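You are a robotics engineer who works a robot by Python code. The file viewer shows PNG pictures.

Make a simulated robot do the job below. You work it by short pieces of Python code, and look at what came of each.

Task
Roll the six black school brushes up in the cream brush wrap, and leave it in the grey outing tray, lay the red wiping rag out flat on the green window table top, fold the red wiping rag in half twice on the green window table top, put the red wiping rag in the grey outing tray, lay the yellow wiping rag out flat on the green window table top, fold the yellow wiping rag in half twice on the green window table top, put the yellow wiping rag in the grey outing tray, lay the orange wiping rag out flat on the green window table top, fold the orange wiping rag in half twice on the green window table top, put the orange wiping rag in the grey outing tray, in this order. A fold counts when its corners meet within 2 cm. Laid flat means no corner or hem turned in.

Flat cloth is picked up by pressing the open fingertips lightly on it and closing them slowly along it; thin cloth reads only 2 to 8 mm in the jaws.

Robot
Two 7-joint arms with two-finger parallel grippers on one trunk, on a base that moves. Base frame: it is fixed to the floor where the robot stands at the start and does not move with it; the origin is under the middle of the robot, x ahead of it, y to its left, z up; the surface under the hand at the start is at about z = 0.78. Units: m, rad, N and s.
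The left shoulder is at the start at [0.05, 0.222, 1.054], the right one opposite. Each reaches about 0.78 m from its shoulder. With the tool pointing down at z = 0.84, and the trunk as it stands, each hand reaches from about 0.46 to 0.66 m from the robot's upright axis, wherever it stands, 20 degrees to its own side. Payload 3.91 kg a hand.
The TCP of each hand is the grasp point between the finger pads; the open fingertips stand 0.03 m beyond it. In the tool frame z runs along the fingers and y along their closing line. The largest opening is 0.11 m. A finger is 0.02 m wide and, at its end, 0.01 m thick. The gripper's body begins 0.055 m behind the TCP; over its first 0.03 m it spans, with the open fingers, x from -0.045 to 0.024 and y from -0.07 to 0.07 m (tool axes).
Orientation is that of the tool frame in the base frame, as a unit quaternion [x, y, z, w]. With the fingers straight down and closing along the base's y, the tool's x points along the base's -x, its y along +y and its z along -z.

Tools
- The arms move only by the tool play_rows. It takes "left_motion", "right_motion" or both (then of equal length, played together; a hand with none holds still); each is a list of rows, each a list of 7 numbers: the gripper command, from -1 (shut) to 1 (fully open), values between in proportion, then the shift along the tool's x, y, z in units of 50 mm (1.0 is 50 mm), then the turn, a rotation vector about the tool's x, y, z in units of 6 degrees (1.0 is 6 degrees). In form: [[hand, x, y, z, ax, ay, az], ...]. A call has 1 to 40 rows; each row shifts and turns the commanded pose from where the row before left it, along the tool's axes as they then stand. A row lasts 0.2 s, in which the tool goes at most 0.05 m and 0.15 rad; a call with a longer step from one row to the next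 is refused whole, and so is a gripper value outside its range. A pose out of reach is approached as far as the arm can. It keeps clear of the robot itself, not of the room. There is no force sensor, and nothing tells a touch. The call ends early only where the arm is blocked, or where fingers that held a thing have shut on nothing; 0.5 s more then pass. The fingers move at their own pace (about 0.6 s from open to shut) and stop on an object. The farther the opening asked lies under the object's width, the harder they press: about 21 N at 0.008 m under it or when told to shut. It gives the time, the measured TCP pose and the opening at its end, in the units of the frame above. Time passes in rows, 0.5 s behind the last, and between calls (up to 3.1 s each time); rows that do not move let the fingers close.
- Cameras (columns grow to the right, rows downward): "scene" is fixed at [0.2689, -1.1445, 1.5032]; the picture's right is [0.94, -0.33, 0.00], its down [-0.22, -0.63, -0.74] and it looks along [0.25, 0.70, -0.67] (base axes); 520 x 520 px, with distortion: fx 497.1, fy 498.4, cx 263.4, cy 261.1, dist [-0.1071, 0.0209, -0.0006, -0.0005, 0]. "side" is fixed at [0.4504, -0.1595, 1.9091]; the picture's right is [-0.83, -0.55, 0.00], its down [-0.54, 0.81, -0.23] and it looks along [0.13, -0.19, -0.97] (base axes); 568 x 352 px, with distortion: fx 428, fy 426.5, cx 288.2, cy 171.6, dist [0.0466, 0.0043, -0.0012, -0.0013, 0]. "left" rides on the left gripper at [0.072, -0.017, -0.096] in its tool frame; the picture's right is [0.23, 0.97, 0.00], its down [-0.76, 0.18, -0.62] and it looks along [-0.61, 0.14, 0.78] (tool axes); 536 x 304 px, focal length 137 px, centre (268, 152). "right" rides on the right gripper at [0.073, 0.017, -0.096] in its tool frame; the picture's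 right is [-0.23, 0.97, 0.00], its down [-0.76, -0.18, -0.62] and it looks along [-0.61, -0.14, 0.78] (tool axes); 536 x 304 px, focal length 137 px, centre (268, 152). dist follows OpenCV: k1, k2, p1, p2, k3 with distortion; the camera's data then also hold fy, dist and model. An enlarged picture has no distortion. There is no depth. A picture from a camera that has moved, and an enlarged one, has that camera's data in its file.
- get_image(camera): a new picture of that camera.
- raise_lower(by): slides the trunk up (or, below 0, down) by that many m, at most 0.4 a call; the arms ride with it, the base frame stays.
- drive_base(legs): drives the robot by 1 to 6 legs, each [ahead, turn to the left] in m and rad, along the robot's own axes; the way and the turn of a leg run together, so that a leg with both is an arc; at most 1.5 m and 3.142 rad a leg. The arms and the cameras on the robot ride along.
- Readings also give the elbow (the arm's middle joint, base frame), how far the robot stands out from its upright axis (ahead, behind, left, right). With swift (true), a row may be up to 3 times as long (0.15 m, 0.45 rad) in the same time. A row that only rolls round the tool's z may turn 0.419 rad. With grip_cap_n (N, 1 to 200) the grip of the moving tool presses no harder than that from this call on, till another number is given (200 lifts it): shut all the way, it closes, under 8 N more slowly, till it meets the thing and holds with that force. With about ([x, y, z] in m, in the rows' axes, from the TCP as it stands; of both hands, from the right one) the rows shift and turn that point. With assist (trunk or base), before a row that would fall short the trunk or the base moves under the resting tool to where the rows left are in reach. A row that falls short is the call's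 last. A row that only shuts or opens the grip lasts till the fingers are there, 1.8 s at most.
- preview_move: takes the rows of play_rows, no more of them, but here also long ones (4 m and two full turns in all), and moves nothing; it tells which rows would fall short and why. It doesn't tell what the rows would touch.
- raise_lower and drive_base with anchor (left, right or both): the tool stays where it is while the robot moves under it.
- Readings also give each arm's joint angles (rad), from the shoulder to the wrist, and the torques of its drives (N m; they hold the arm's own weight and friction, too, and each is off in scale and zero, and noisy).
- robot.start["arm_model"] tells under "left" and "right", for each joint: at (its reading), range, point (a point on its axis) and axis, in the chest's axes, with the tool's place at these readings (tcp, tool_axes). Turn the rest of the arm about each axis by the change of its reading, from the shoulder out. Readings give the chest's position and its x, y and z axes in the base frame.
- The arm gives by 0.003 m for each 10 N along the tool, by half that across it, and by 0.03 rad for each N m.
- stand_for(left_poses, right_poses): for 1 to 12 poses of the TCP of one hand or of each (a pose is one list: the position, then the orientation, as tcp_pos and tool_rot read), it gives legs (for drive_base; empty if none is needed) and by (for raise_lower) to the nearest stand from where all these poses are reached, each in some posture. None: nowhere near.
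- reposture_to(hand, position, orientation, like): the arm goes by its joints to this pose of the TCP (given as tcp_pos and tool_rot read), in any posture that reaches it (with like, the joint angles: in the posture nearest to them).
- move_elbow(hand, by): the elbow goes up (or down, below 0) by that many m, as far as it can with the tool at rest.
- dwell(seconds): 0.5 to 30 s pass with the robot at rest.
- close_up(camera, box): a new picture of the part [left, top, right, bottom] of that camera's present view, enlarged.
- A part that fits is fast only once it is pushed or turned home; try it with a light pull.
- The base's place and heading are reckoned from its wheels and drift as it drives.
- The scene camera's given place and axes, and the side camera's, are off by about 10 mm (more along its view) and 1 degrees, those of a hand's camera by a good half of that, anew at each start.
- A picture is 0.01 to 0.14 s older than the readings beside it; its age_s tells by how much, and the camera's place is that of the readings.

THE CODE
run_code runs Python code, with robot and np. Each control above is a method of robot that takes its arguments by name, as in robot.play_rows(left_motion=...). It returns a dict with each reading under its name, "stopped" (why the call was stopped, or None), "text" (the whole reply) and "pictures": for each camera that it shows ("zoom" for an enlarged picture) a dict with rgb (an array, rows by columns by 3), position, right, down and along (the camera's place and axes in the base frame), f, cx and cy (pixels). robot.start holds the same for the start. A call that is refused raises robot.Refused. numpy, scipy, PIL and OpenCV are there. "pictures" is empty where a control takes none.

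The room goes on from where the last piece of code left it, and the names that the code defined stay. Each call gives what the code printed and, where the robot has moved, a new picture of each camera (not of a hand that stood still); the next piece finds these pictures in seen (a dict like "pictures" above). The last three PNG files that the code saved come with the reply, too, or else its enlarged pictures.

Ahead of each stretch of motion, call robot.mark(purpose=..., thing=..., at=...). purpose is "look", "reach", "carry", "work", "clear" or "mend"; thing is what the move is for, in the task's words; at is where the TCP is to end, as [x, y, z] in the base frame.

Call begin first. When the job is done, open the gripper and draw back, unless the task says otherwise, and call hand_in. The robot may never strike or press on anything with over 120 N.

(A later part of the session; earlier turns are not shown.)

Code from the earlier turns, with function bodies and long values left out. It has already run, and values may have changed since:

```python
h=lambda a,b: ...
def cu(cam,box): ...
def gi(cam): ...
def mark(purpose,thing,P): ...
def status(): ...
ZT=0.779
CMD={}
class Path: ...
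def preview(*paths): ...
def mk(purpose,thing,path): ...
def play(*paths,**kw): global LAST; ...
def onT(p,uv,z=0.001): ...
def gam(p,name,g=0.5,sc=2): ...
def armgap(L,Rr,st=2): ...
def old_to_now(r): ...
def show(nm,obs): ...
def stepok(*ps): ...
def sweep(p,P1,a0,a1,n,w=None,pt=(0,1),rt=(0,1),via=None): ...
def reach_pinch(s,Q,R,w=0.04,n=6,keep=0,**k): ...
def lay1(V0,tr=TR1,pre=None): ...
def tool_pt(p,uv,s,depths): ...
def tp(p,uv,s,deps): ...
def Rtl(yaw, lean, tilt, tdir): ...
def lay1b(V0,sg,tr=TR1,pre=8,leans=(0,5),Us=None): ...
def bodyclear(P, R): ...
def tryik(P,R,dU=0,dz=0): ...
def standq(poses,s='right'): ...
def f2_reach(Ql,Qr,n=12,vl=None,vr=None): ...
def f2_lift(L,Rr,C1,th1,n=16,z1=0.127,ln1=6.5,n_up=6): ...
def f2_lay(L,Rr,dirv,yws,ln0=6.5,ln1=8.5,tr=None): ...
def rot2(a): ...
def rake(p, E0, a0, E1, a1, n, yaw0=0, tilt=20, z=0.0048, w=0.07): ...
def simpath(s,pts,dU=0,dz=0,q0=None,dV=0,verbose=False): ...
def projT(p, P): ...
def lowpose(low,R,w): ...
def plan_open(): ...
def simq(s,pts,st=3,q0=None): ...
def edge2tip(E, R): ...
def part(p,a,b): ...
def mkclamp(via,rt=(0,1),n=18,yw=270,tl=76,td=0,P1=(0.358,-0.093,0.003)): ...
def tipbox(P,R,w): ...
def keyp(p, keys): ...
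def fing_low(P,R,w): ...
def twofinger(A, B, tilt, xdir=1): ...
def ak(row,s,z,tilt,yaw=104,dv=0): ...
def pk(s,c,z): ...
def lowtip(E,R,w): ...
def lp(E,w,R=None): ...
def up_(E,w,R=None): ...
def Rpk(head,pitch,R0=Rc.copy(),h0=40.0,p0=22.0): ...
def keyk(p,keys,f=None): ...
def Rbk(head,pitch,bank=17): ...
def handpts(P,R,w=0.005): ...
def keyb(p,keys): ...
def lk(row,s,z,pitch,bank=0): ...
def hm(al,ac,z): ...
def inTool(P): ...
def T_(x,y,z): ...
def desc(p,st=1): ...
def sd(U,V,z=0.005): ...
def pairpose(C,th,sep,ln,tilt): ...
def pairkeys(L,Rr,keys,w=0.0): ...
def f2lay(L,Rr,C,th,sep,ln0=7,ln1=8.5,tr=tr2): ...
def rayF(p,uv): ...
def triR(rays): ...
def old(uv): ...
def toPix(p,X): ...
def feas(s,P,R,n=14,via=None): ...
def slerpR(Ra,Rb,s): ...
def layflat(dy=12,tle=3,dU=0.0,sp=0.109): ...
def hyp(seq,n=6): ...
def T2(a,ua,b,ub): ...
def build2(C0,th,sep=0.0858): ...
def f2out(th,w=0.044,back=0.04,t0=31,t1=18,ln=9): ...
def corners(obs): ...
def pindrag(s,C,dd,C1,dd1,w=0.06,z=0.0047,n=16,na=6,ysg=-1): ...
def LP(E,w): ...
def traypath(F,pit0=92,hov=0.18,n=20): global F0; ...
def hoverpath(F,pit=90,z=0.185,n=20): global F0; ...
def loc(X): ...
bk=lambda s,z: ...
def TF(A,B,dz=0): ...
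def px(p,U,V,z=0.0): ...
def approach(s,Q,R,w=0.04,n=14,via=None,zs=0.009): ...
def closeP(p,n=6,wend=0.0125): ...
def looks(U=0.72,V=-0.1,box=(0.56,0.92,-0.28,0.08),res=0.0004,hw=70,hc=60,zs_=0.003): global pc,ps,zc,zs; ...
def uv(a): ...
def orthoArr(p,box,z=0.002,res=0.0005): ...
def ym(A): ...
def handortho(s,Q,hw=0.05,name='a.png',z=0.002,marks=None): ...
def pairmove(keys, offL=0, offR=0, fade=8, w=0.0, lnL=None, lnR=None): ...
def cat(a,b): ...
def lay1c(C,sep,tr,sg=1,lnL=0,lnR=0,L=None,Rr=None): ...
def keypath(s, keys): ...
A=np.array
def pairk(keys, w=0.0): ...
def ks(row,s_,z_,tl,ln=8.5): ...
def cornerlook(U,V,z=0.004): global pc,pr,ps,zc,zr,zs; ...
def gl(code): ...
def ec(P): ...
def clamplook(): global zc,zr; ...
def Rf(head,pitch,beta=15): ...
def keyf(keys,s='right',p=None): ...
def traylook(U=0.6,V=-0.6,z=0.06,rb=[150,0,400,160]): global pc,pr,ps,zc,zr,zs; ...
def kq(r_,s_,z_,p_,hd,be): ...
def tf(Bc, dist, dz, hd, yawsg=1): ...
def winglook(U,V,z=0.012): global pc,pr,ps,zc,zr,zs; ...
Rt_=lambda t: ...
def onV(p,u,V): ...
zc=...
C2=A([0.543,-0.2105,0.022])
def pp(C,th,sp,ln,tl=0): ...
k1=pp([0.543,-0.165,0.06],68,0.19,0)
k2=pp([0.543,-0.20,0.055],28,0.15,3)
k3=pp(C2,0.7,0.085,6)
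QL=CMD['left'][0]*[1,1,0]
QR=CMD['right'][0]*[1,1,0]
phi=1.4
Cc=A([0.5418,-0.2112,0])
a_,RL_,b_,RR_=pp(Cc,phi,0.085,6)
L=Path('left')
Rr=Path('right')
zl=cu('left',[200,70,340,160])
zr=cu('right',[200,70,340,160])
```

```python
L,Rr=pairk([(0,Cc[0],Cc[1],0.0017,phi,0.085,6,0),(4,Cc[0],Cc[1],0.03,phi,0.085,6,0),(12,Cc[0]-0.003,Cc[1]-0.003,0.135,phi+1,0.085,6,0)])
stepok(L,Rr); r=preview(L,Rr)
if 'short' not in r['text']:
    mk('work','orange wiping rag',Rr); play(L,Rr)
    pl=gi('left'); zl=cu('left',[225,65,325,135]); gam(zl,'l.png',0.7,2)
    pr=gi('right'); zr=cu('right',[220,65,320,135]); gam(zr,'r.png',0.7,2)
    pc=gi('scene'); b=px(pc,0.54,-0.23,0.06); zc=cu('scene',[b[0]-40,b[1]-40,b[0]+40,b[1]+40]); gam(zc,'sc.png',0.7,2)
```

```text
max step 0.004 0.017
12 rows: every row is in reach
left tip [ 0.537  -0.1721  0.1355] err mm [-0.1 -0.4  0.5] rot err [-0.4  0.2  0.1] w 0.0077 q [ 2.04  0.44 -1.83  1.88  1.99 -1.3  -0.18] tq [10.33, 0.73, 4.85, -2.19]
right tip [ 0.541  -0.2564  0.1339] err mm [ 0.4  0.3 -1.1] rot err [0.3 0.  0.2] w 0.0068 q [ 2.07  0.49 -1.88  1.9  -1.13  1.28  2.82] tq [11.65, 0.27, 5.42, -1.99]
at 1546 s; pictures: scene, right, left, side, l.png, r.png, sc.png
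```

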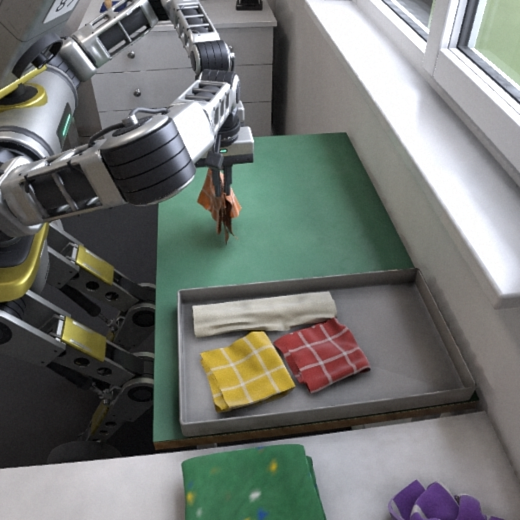

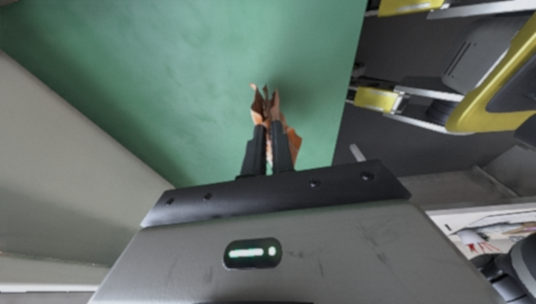

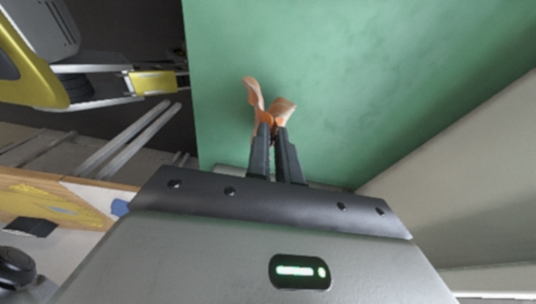

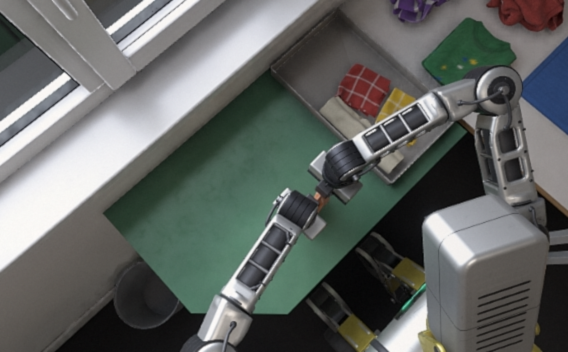

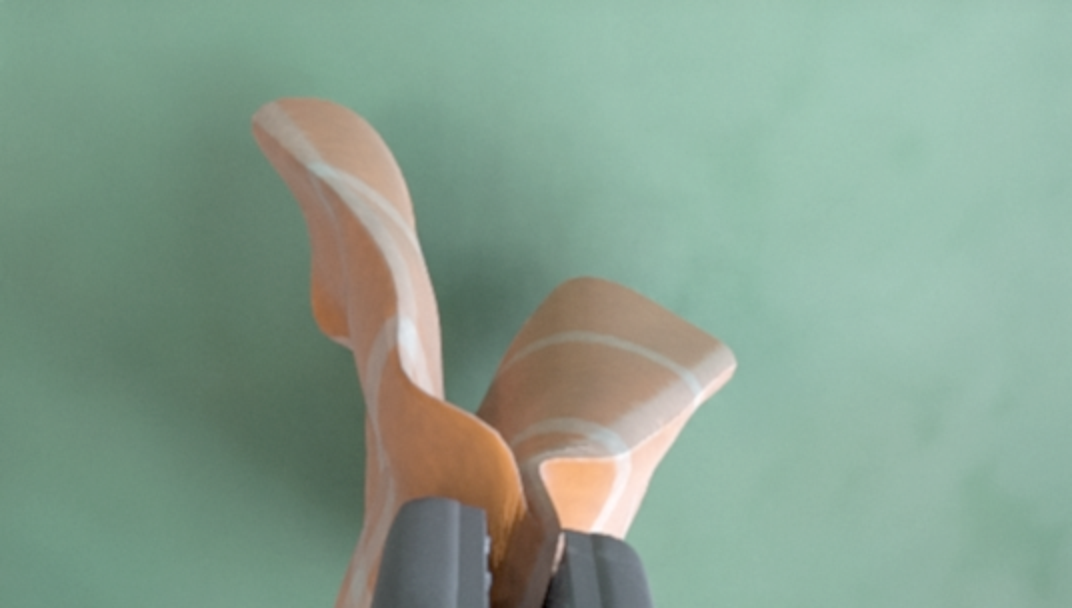

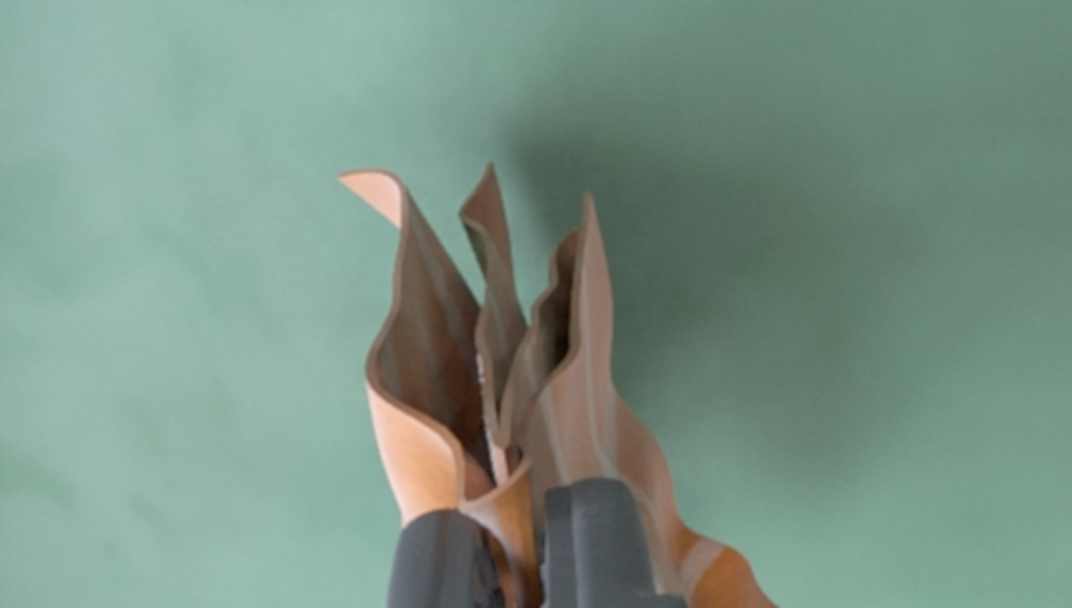

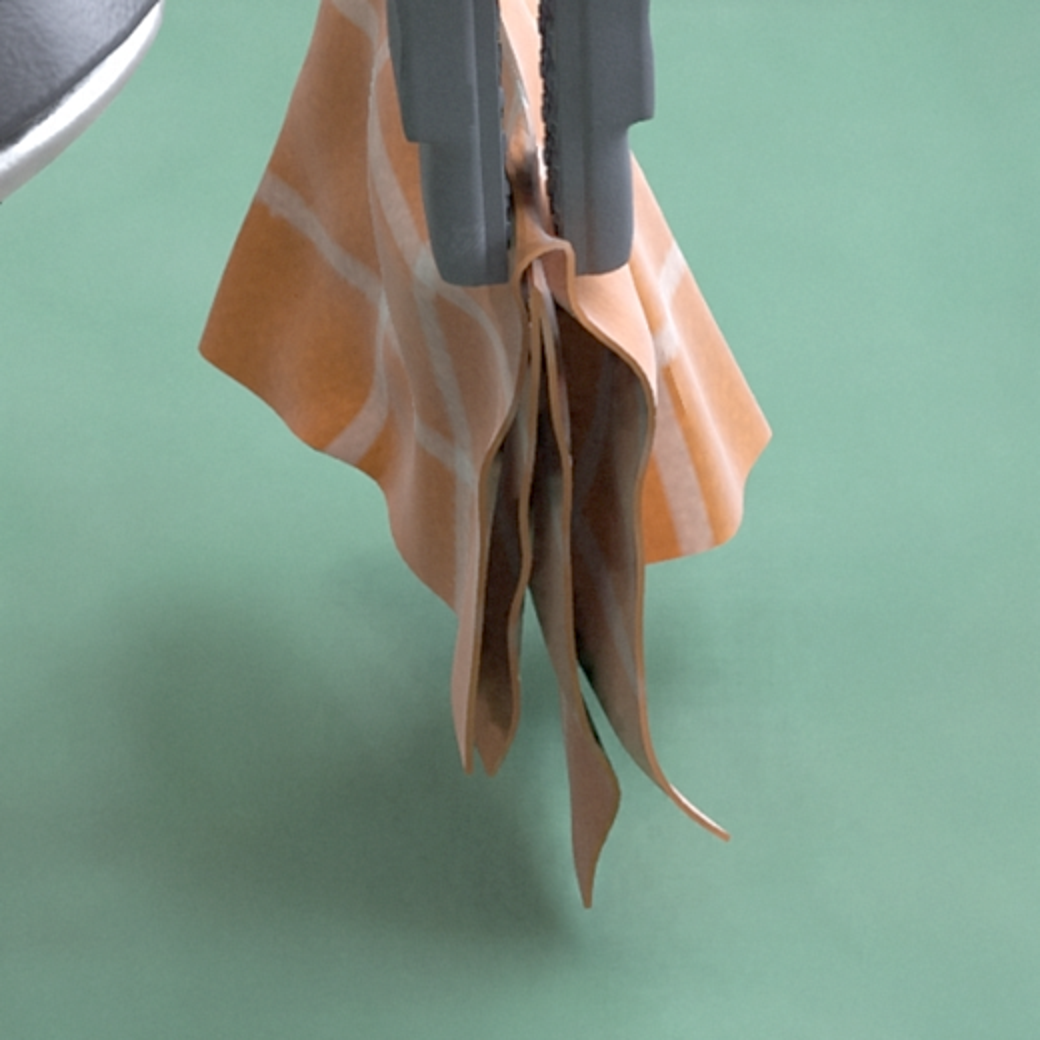

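```python
print('F_o',T2(zc,(730,839),zr,(339,178)))
print('F_i',T2(zc,(588,908),zr,(491,163)))
print('N_i',T2(zc,(493,776),zr,(578,228)))
print('N_o',T2(zc,(469,773),zr,(589,193)))
print('N end',T2(zc,(199,350),zl,(252,124)))
print('F end',T2(zc,(772,434),zl,(736,362)))
status()
```

```text
F_o (array([ 0.5697, -0.2716,  0.0258]), 2.1)
F_i (array([ 0.545 , -0.2614,  0.0038]), 0.1)
N_i (array([ 0.5305, -0.2548,  0.0278]), 0.7)
N_o (array([ 0.5271, -0.2639,  0.0366]), 0.2)
N end (array([ 0.4886, -0.1585,  0.0445]), 0.3)
F end (array([ 0.5842, -0.1783,  0.0334]), 0.5)
left tcp [ 0.5369 -0.1688  0.9443] tip [ 0.537  -0.1721  0.9145] z [ 0.   -0.11 -0.99] yaw 92.5 w 0.0077 q [ 2.04  0.44 -1.83  1.88  1.99 -1.3  -0.18] tq [10.33, 0.73, 4.85, -2.19, -0.15, -0.41, -0.19] elb z 1.173
right tcp [ 0.5411 -0.2597  0.9427] tip [ 0.541  -0.2564  0.9129] z [-0.01  0.11 -0.99] yaw -87.4 w 0.0068 q [ 2.07  0.49 -1.88  1.9  -1.13  1.28  2.82] tq [11.65, 0.27, 5.42, -1.99, -0.17, 0.44, 0.09] elb z 1.177
t 1544.9 stopped None chest [ 0.1572 -0.2047  1.0521]
at 1546 s; pictures: none, as the robot has not moved
```

```python
print('apex o',T2(zc,(560,243),zr,(470,503)),T2(zc,(525,255),zr,(527,470)))
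print('apex i',T2(zc,(537,263),zr,(505,478)))
print('Fo bulge',T2(zc,(655,395),zr,(368,375)))
print('No bulge',T2(zc,(487,455),zr,(572,355)))
print('Fi bend',T2(zc,(620,795),zr,(460,213)))
b=px(pc,0.54,-0.265,0.115); z1=cu('scene',[b[0]-16,b[1]-14,b[0]+16,b[1]+18]); gam(z1,'a.png',0.55,2)
b=px(pc,0.54,-0.265,0.05); z2=cu('scene',[b[0]-20,b[1]-20,b[0]+20,b[1]+20]); gam(z2,'b.png',0.55,2)
z3=cu('right',[243,78,293,128]); gam(z3,'r.png',0.55,3)
```

```text
apex o (array([ 0.5458, -0.2722,  0.1435]), 0.2) (array([ 0.5396, -0.2754,  0.144 ]), 1.1)
apex i (array([ 0.542 , -0.2728,  0.1406]), 0.5)
Fo bulge (array([ 0.5583, -0.2768,  0.118 ]), 0.4)
No bulge (array([ 0.5332, -0.2664,  0.1013]), 0.3)
Fi bend (array([ 0.5511, -0.2615,  0.0274]), 0.0)
at 1546 s; pictures: a.png, b.png, r.png
```

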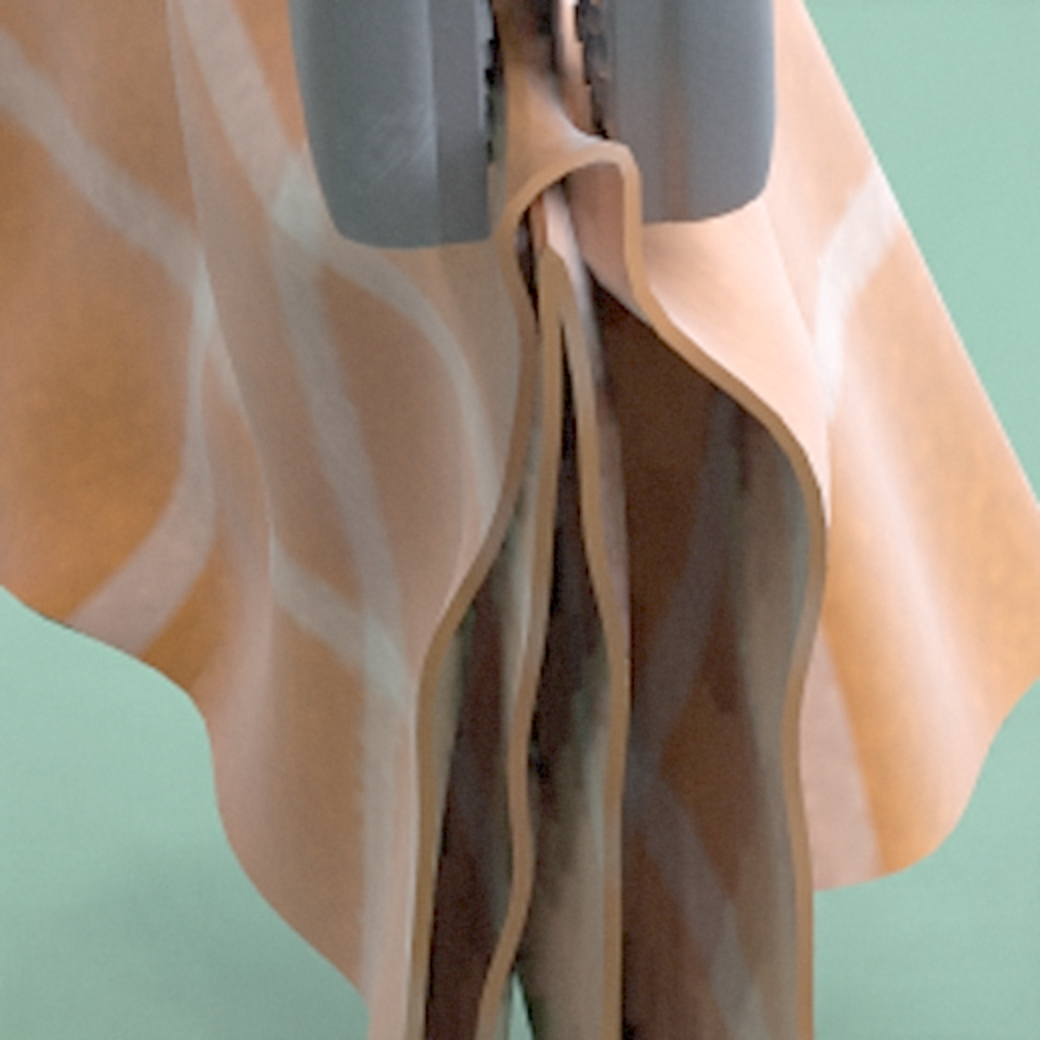

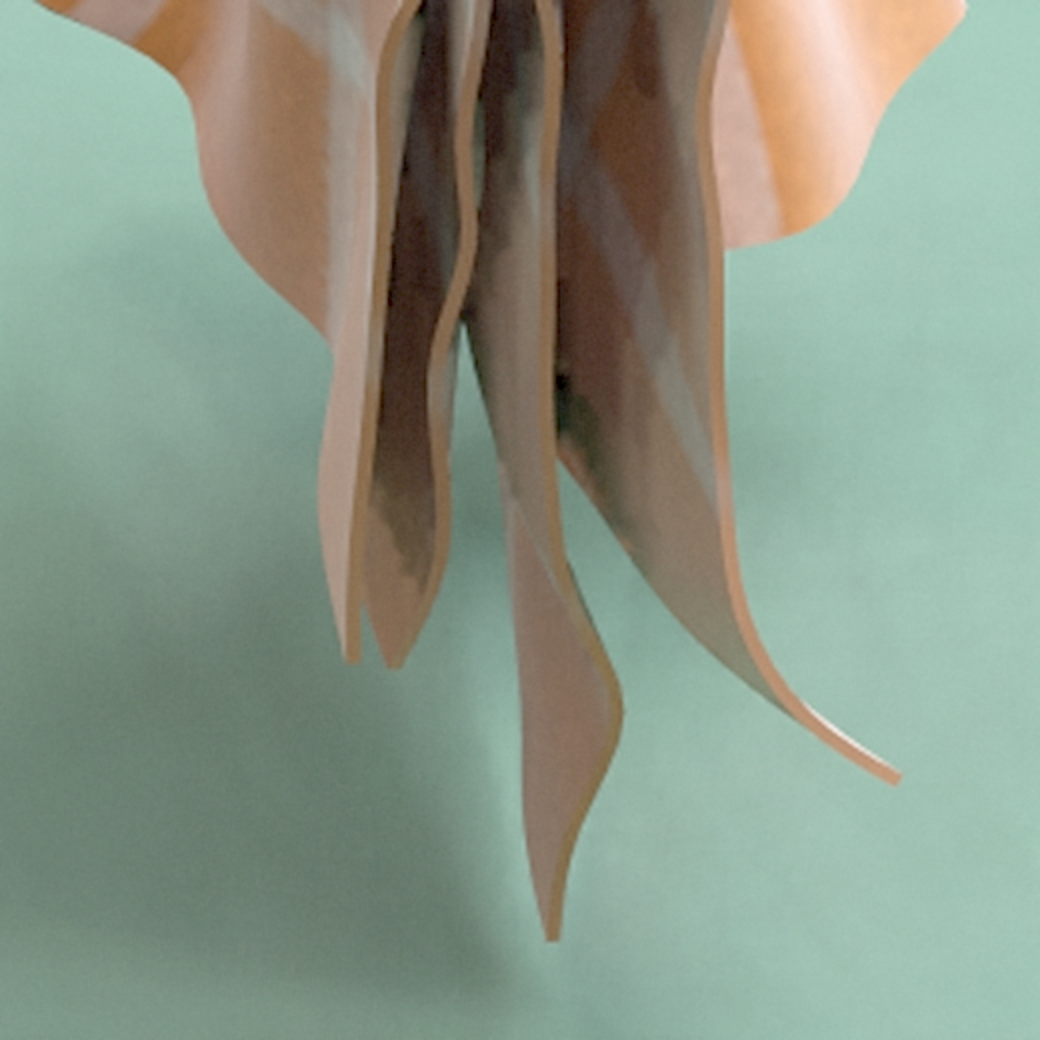

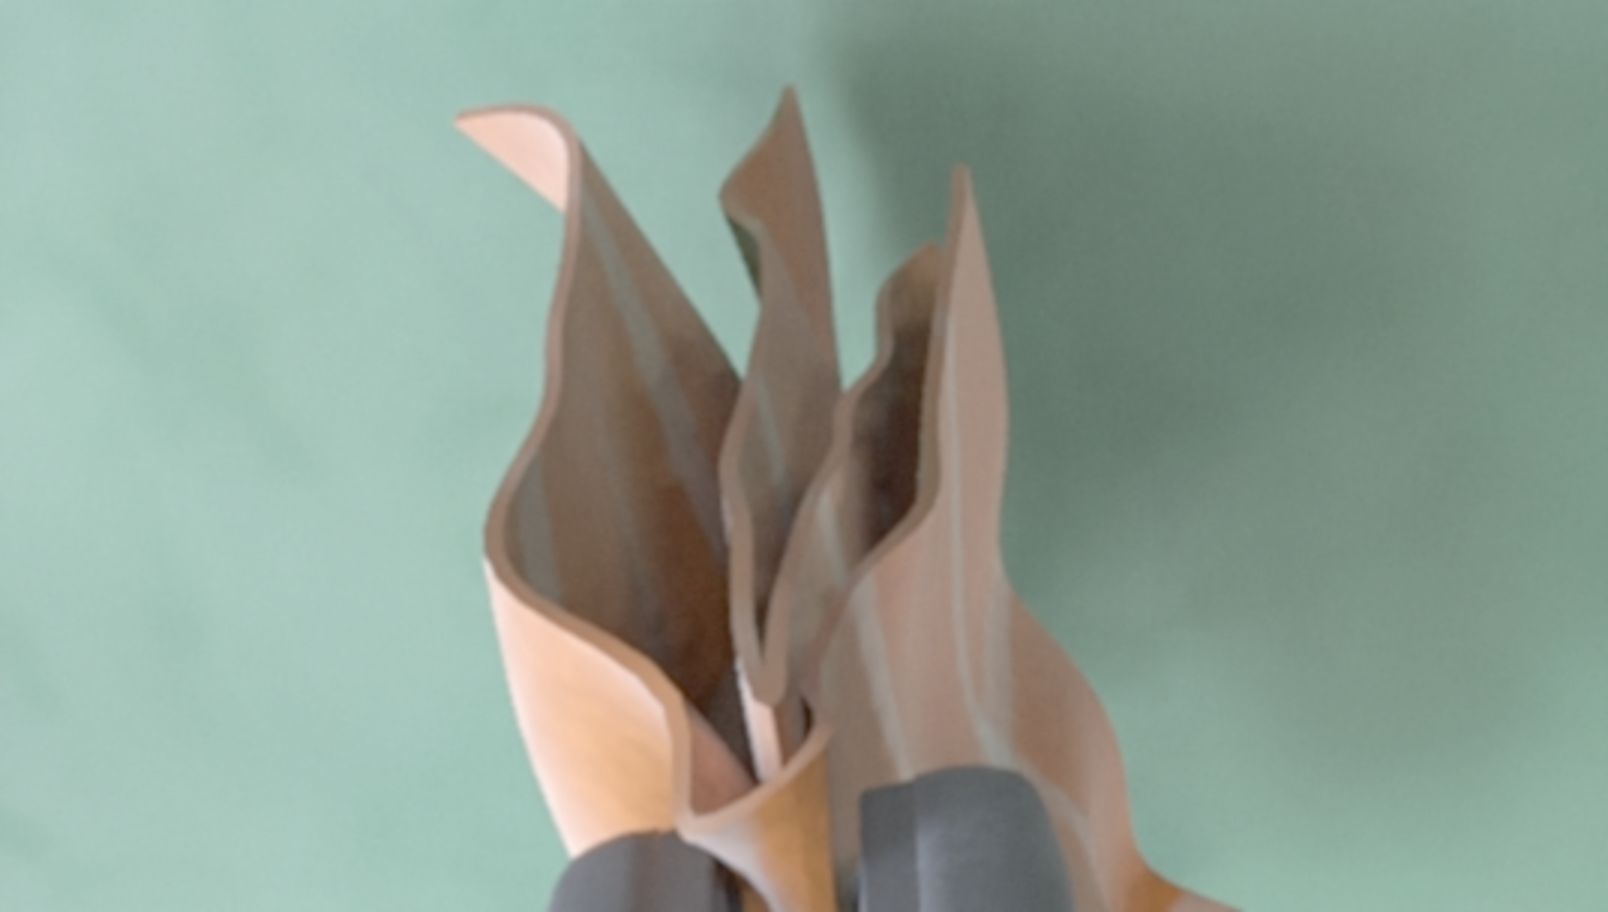

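```python
Vc=Cc[1]-0.003
L,Rr=pairk([(0,Cc[0]-0.003,Vc,0.135,phi+1,0.085,6,0),(2,0.528,Vc,0.127,2.4,0.085,6,0),(4,0.514,Vc,0.115,2.2,0.085,6,0),(6,0.508,Vc,0.104,2,0.085,6,0),(8,0.518,Vc,0.092,2,0.085,6,0),(11,0.536,Vc,0.074,1.7,0.085,6,0),(14,0.542,Vc,0.05,1.4,0.085,6,0)])
stepok(L,Rr); r=preview(L,Rr)
if 'short' not in r['text']:
    mk('mend','orange wiping rag',Rr); play(L,Rr)
    pl=gi('left'); zl=cu('left',[175,55,375,175]); gam(zl,'l.png',0.7,2)
    pr=gi('right'); zr=cu('right',[170,55,370,175]); gam(zr,'r.png',0.7,2)
    pc=gi('scene'); b=px(pc,0.54,-0.23,0.03); zc=cu('scene',[b[0]-55,b[1]-55,b[0]+55,b[1]+55]); gam(zc,'sc.png',0.7,2)
```

```text
max step 0.002 0.009
14 rows: every row is in reach
left tip [ 0.5414 -0.1723  0.0497] err mm [ 0.5 -0.6 -0.3] rot err [-0.   0.1  0. ] w 0.0077 q [ 1.89  0.41 -1.94  1.9   1.8  -1.15 -0.15] tq [11.11, 0.63, 5.06, -0.79]
right tip [ 0.5439 -0.2563  0.0485] err mm [ 0.9  0.4 -1.5] rot err [-0.1  0.3  0.2] w 0.0068 q [ 1.94  0.45 -2.01  1.92 -1.31  1.11  2.88] tq [11.71, 0.39, 5.36, -0.86]
at 1550 s; pictures: scene, right, left, side, l.png, r.png, sc.png
```

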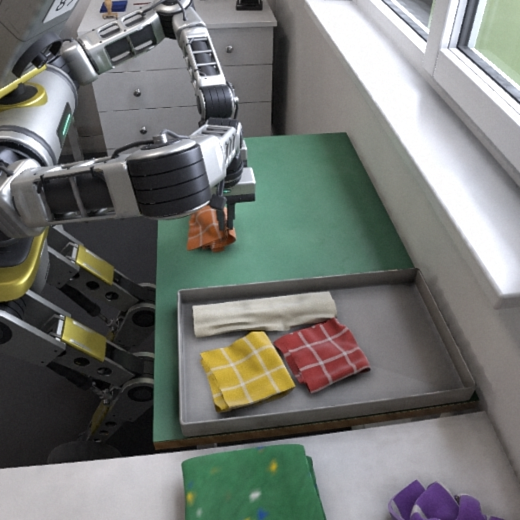

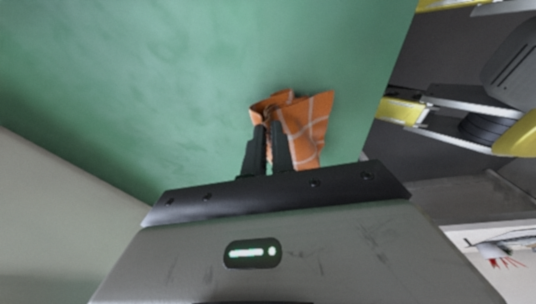

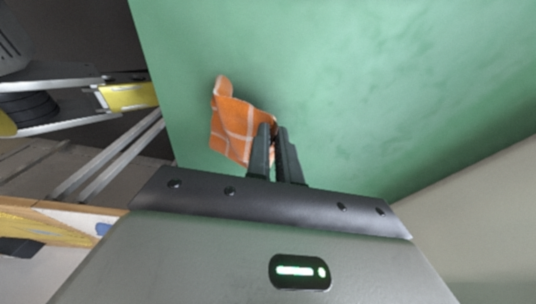

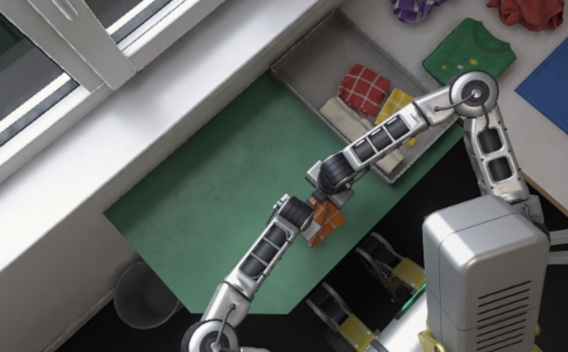

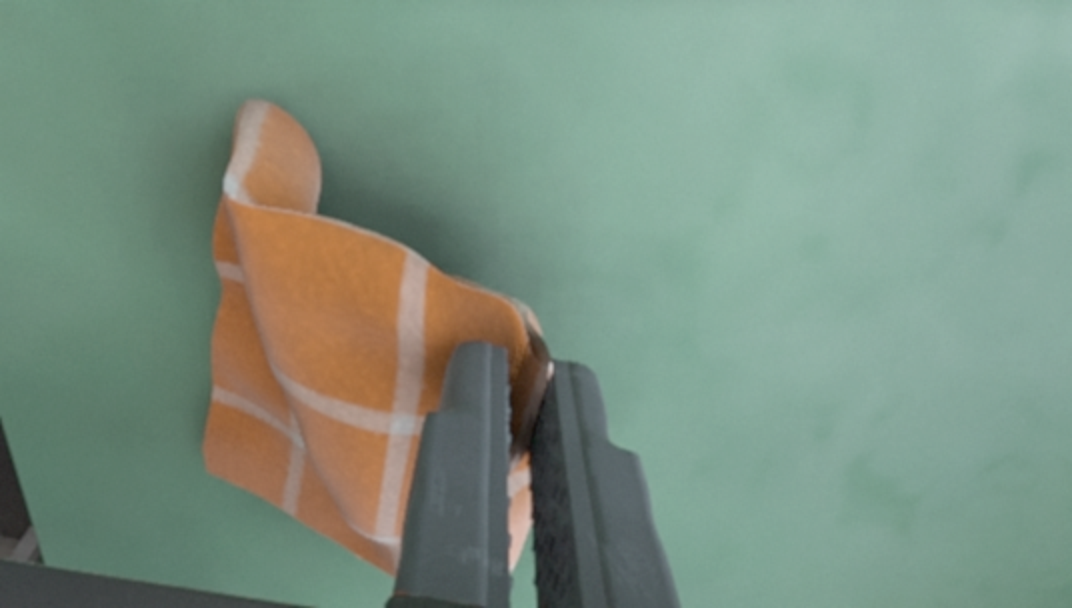

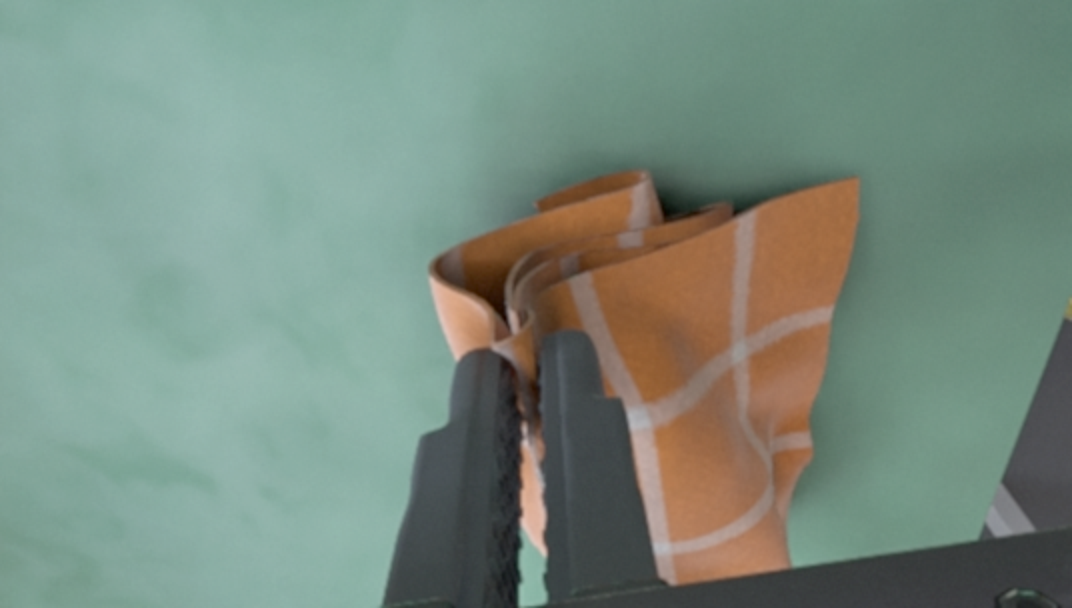

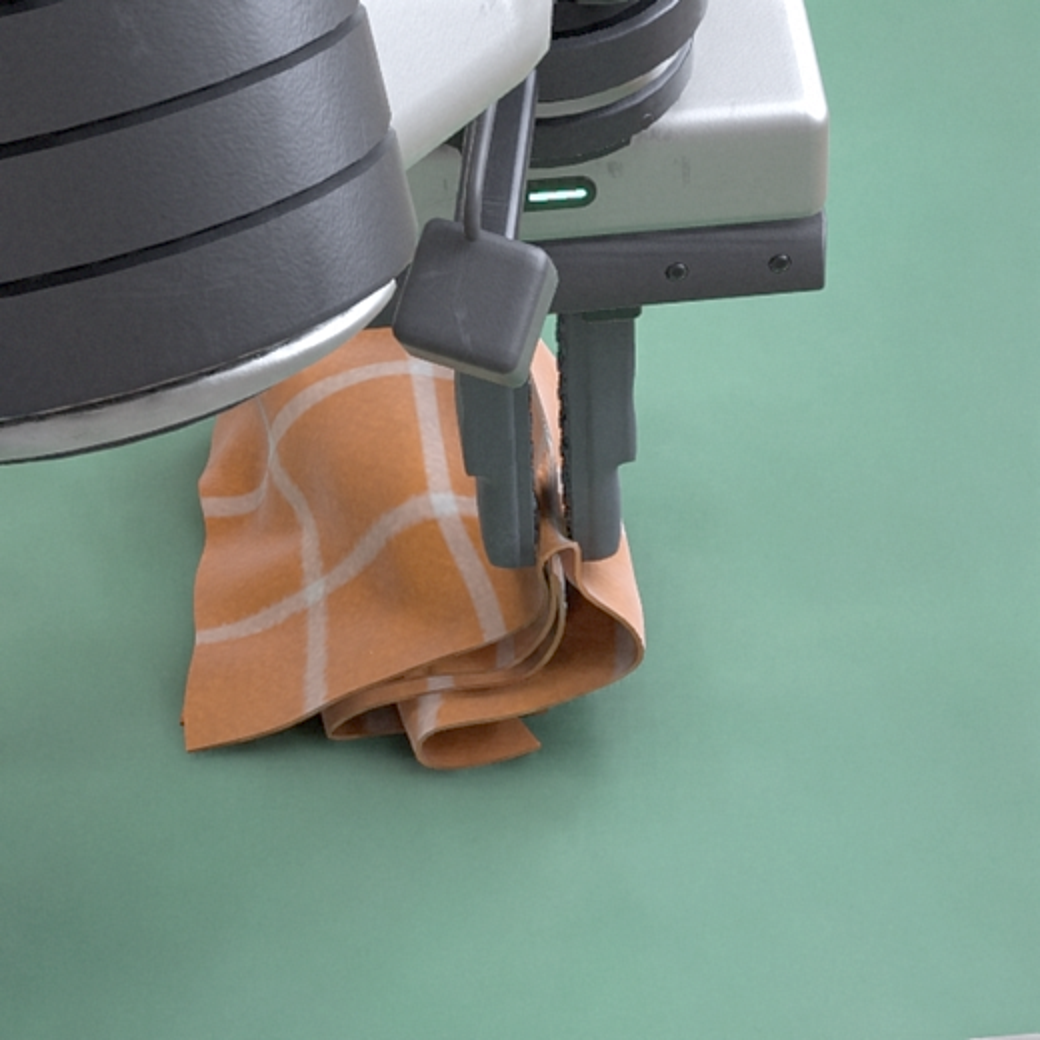

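```python
L,Rr=pairk([(0,0.542,Vc,0.05,1.4,0.085,6,0),(4,0.51,Vc-0.004,0.043,5,0.085,6,0),(8,0.47,Vc-0.012,0.03,11,0.085,6,0),(12,0.438,Vc-0.02,0.014,15,0.085,6,0)])
stepok(L,Rr); armgap(L,Rr); r=preview(L,Rr)
print(onT(zc,h(540,748)),onT(zc,h(186,750)))
```

```text
max step 0.029 0.012
(0, 7, (0.14)) (2, 7, (0.14)) (4, 7, (0.13)) (6, 7, (0.13)) (8, 7, (0.12)) (10, 7, (0.11)) (12, 7, (0.1))
[ 1.9   0.27 -2.01  2.25  1.55 -1.02  0.62] [ 2.04  0.45 -2.2   2.28 -1.46  0.9   2.96]
12 rows: every row is in reach
[ 0.5393 -0.2737  0.001 ] [ 0.4616 -0.265   0.001 ]
at 1550 s; pictures: scene, side
```

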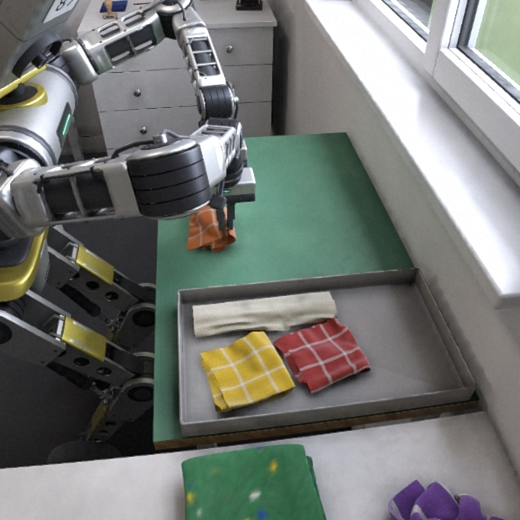

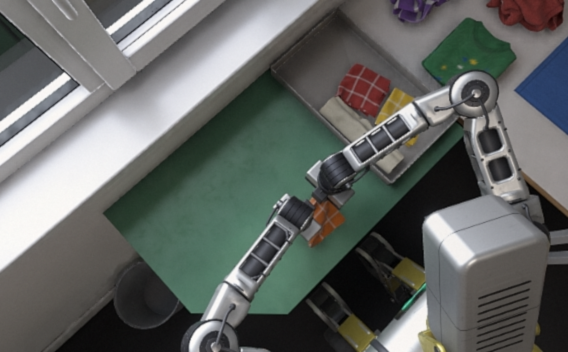

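```python
mk('mend','orange wiping rag',Rr); play(L,Rr)
def hlooks(U,V,z=0.02,hc=55):
    global zl,zr,zc,pl,pr,pc
    pl=gi('left'); zl=cu('left',[155,45,395,190]); gam(zl,'l.png',0.7,2)
    pr=gi('right'); zr=cu('right',[150,45,390,190]); gam(zr,'r.png',0.7,2)
    pc=gi('scene'); b=px(pc,U,V,z); zc=cu('scene',[b[0]-hc,b[1]-hc,b[0]+hc,b[1]+hc]); gam(zc,'sc.png',0.7,2)
hlooks(0.46,-0.24)
```

```text
left tip [ 0.4265 -0.1936  0.0139] err mm [-0.5 -0.4 -0.1] rot err [-0.   0.2 -0.2] w 0.0081 q [ 1.91  0.26 -2.01  2.25  1.56 -1.01  0.62] tq [8.7, 0.88, 4.14, 0.41]
right tip [ 0.4493 -0.2748  0.0131] err mm [ 0.3  0.5 -0.9] rot err [ 0.3 -0.  -0. ] w 0.0068 q [ 1.93  0.51 -2.1   2.27 -1.52  1.    2.98] tq [10.1, 0.65, 4.38, 0.13]
at 1553 s; pictures: scene, right, left, side, l.png, r.png, sc.png
```

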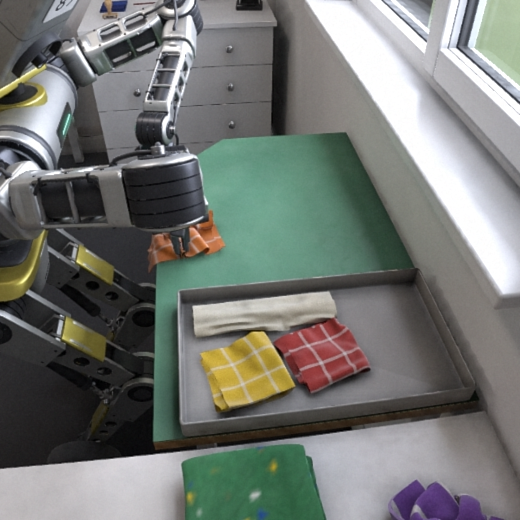

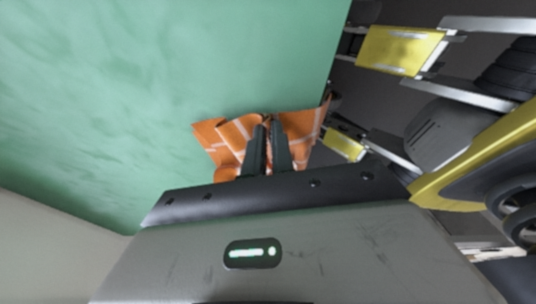

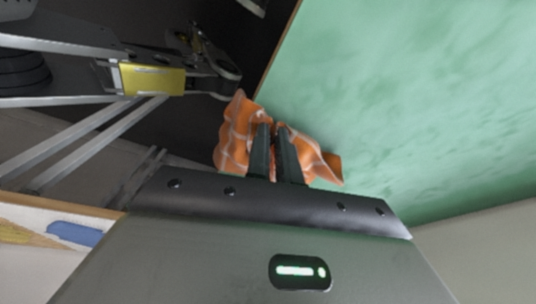

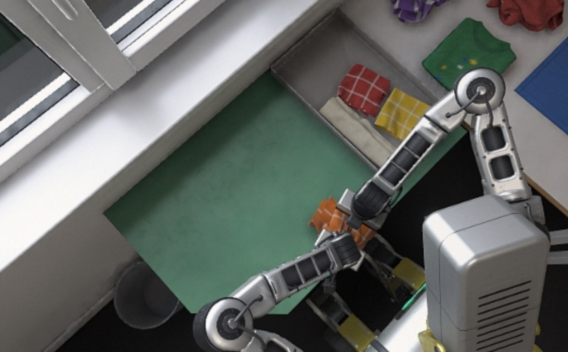

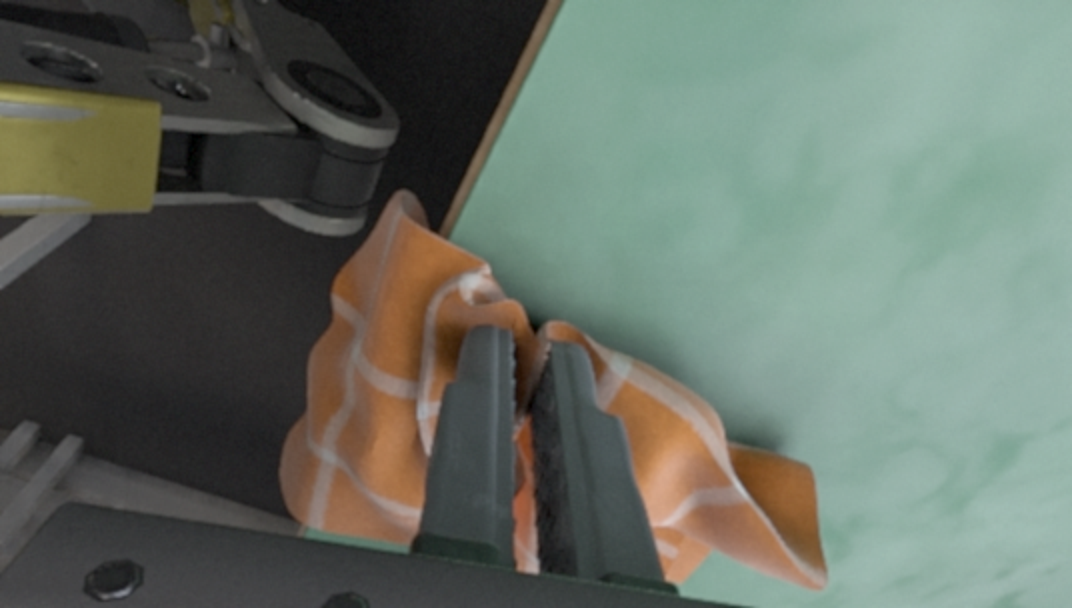

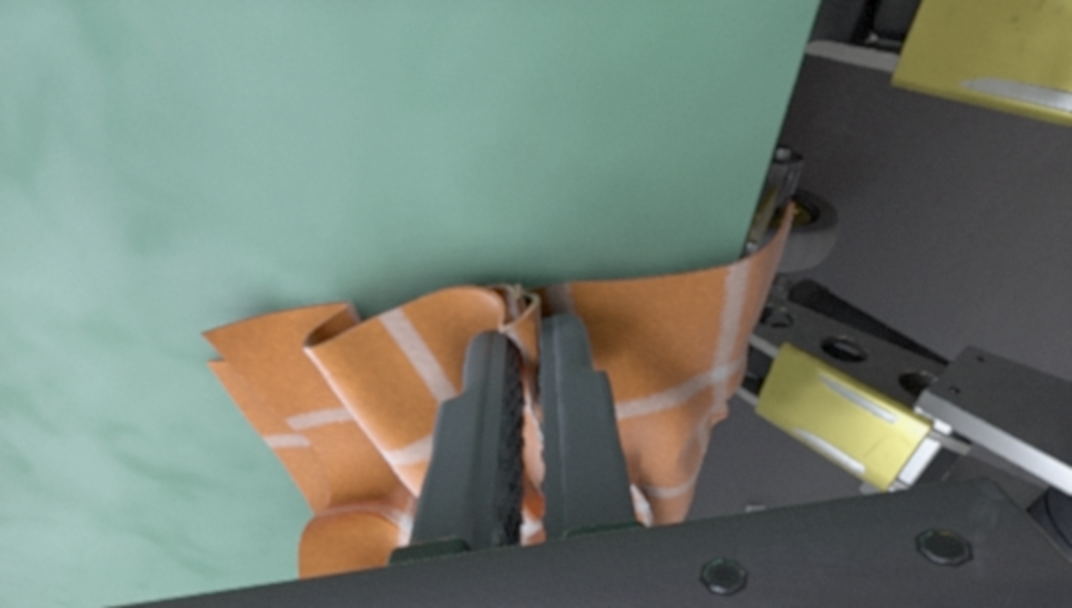

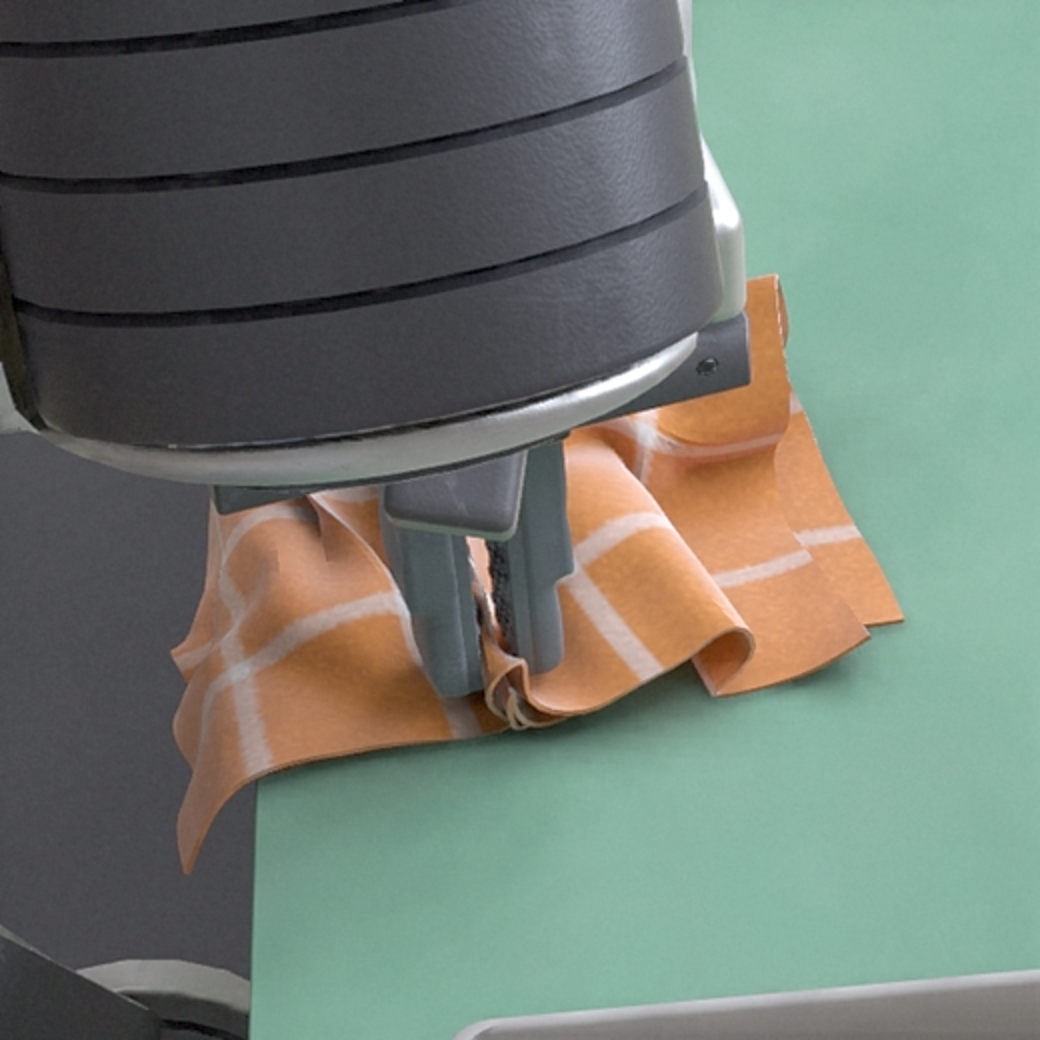

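```python
L,Rr=pairk([(0,0.438,Vc-0.02,0.014,15,0.085,6,0),(4,0.418,Vc-0.029,0.022,21,0.085,6,0),(8,0.398,Vc-0.038,0.016,26,0.085,6,0)])
stepok(L,Rr); armgap(L,Rr); r=preview(L,Rr)
if 'short' not in r['text']:
    mk('mend','orange wiping rag',Rr); play(L,Rr); hlooks(0.45,-0.24)
```

```text
max step 0.028 0.008
(0, 7, (0.1)) (2, 7, (0.11)) (4, 7, (0.11)) (6, 7, (0.11)) (8, 7, (0.11))
[ 1.92  0.11 -1.96  2.33  1.5  -1.03  1.07] [ 2.06  0.49 -2.21  2.4  -1.51  0.9   2.85]
8 rows: every row is in reach
left tip [ 0.379  -0.2147  0.0155] err mm [-0.3 -0.7 -0.5] rot err [-0.2  0.3 -0. ] w 0.0081 q [ 1.91  0.12 -1.96  2.33  1.49 -1.04  1.07] tq [7.84, 1.31, 3.97, 0.67]
right tip [ 0.4169 -0.2899  0.0146] err mm [ 0.3  0.5 -1.4] rot err [0.3 0.1 0.1] w 0.0065 q [ 1.94  0.56 -2.11  2.39 -1.56  1.01  2.85] tq [9.61, 0.59, 4.33, 0.47]
at 1555 s; pictures: scene, right, left, side, l.png, r.png, sc.png
```

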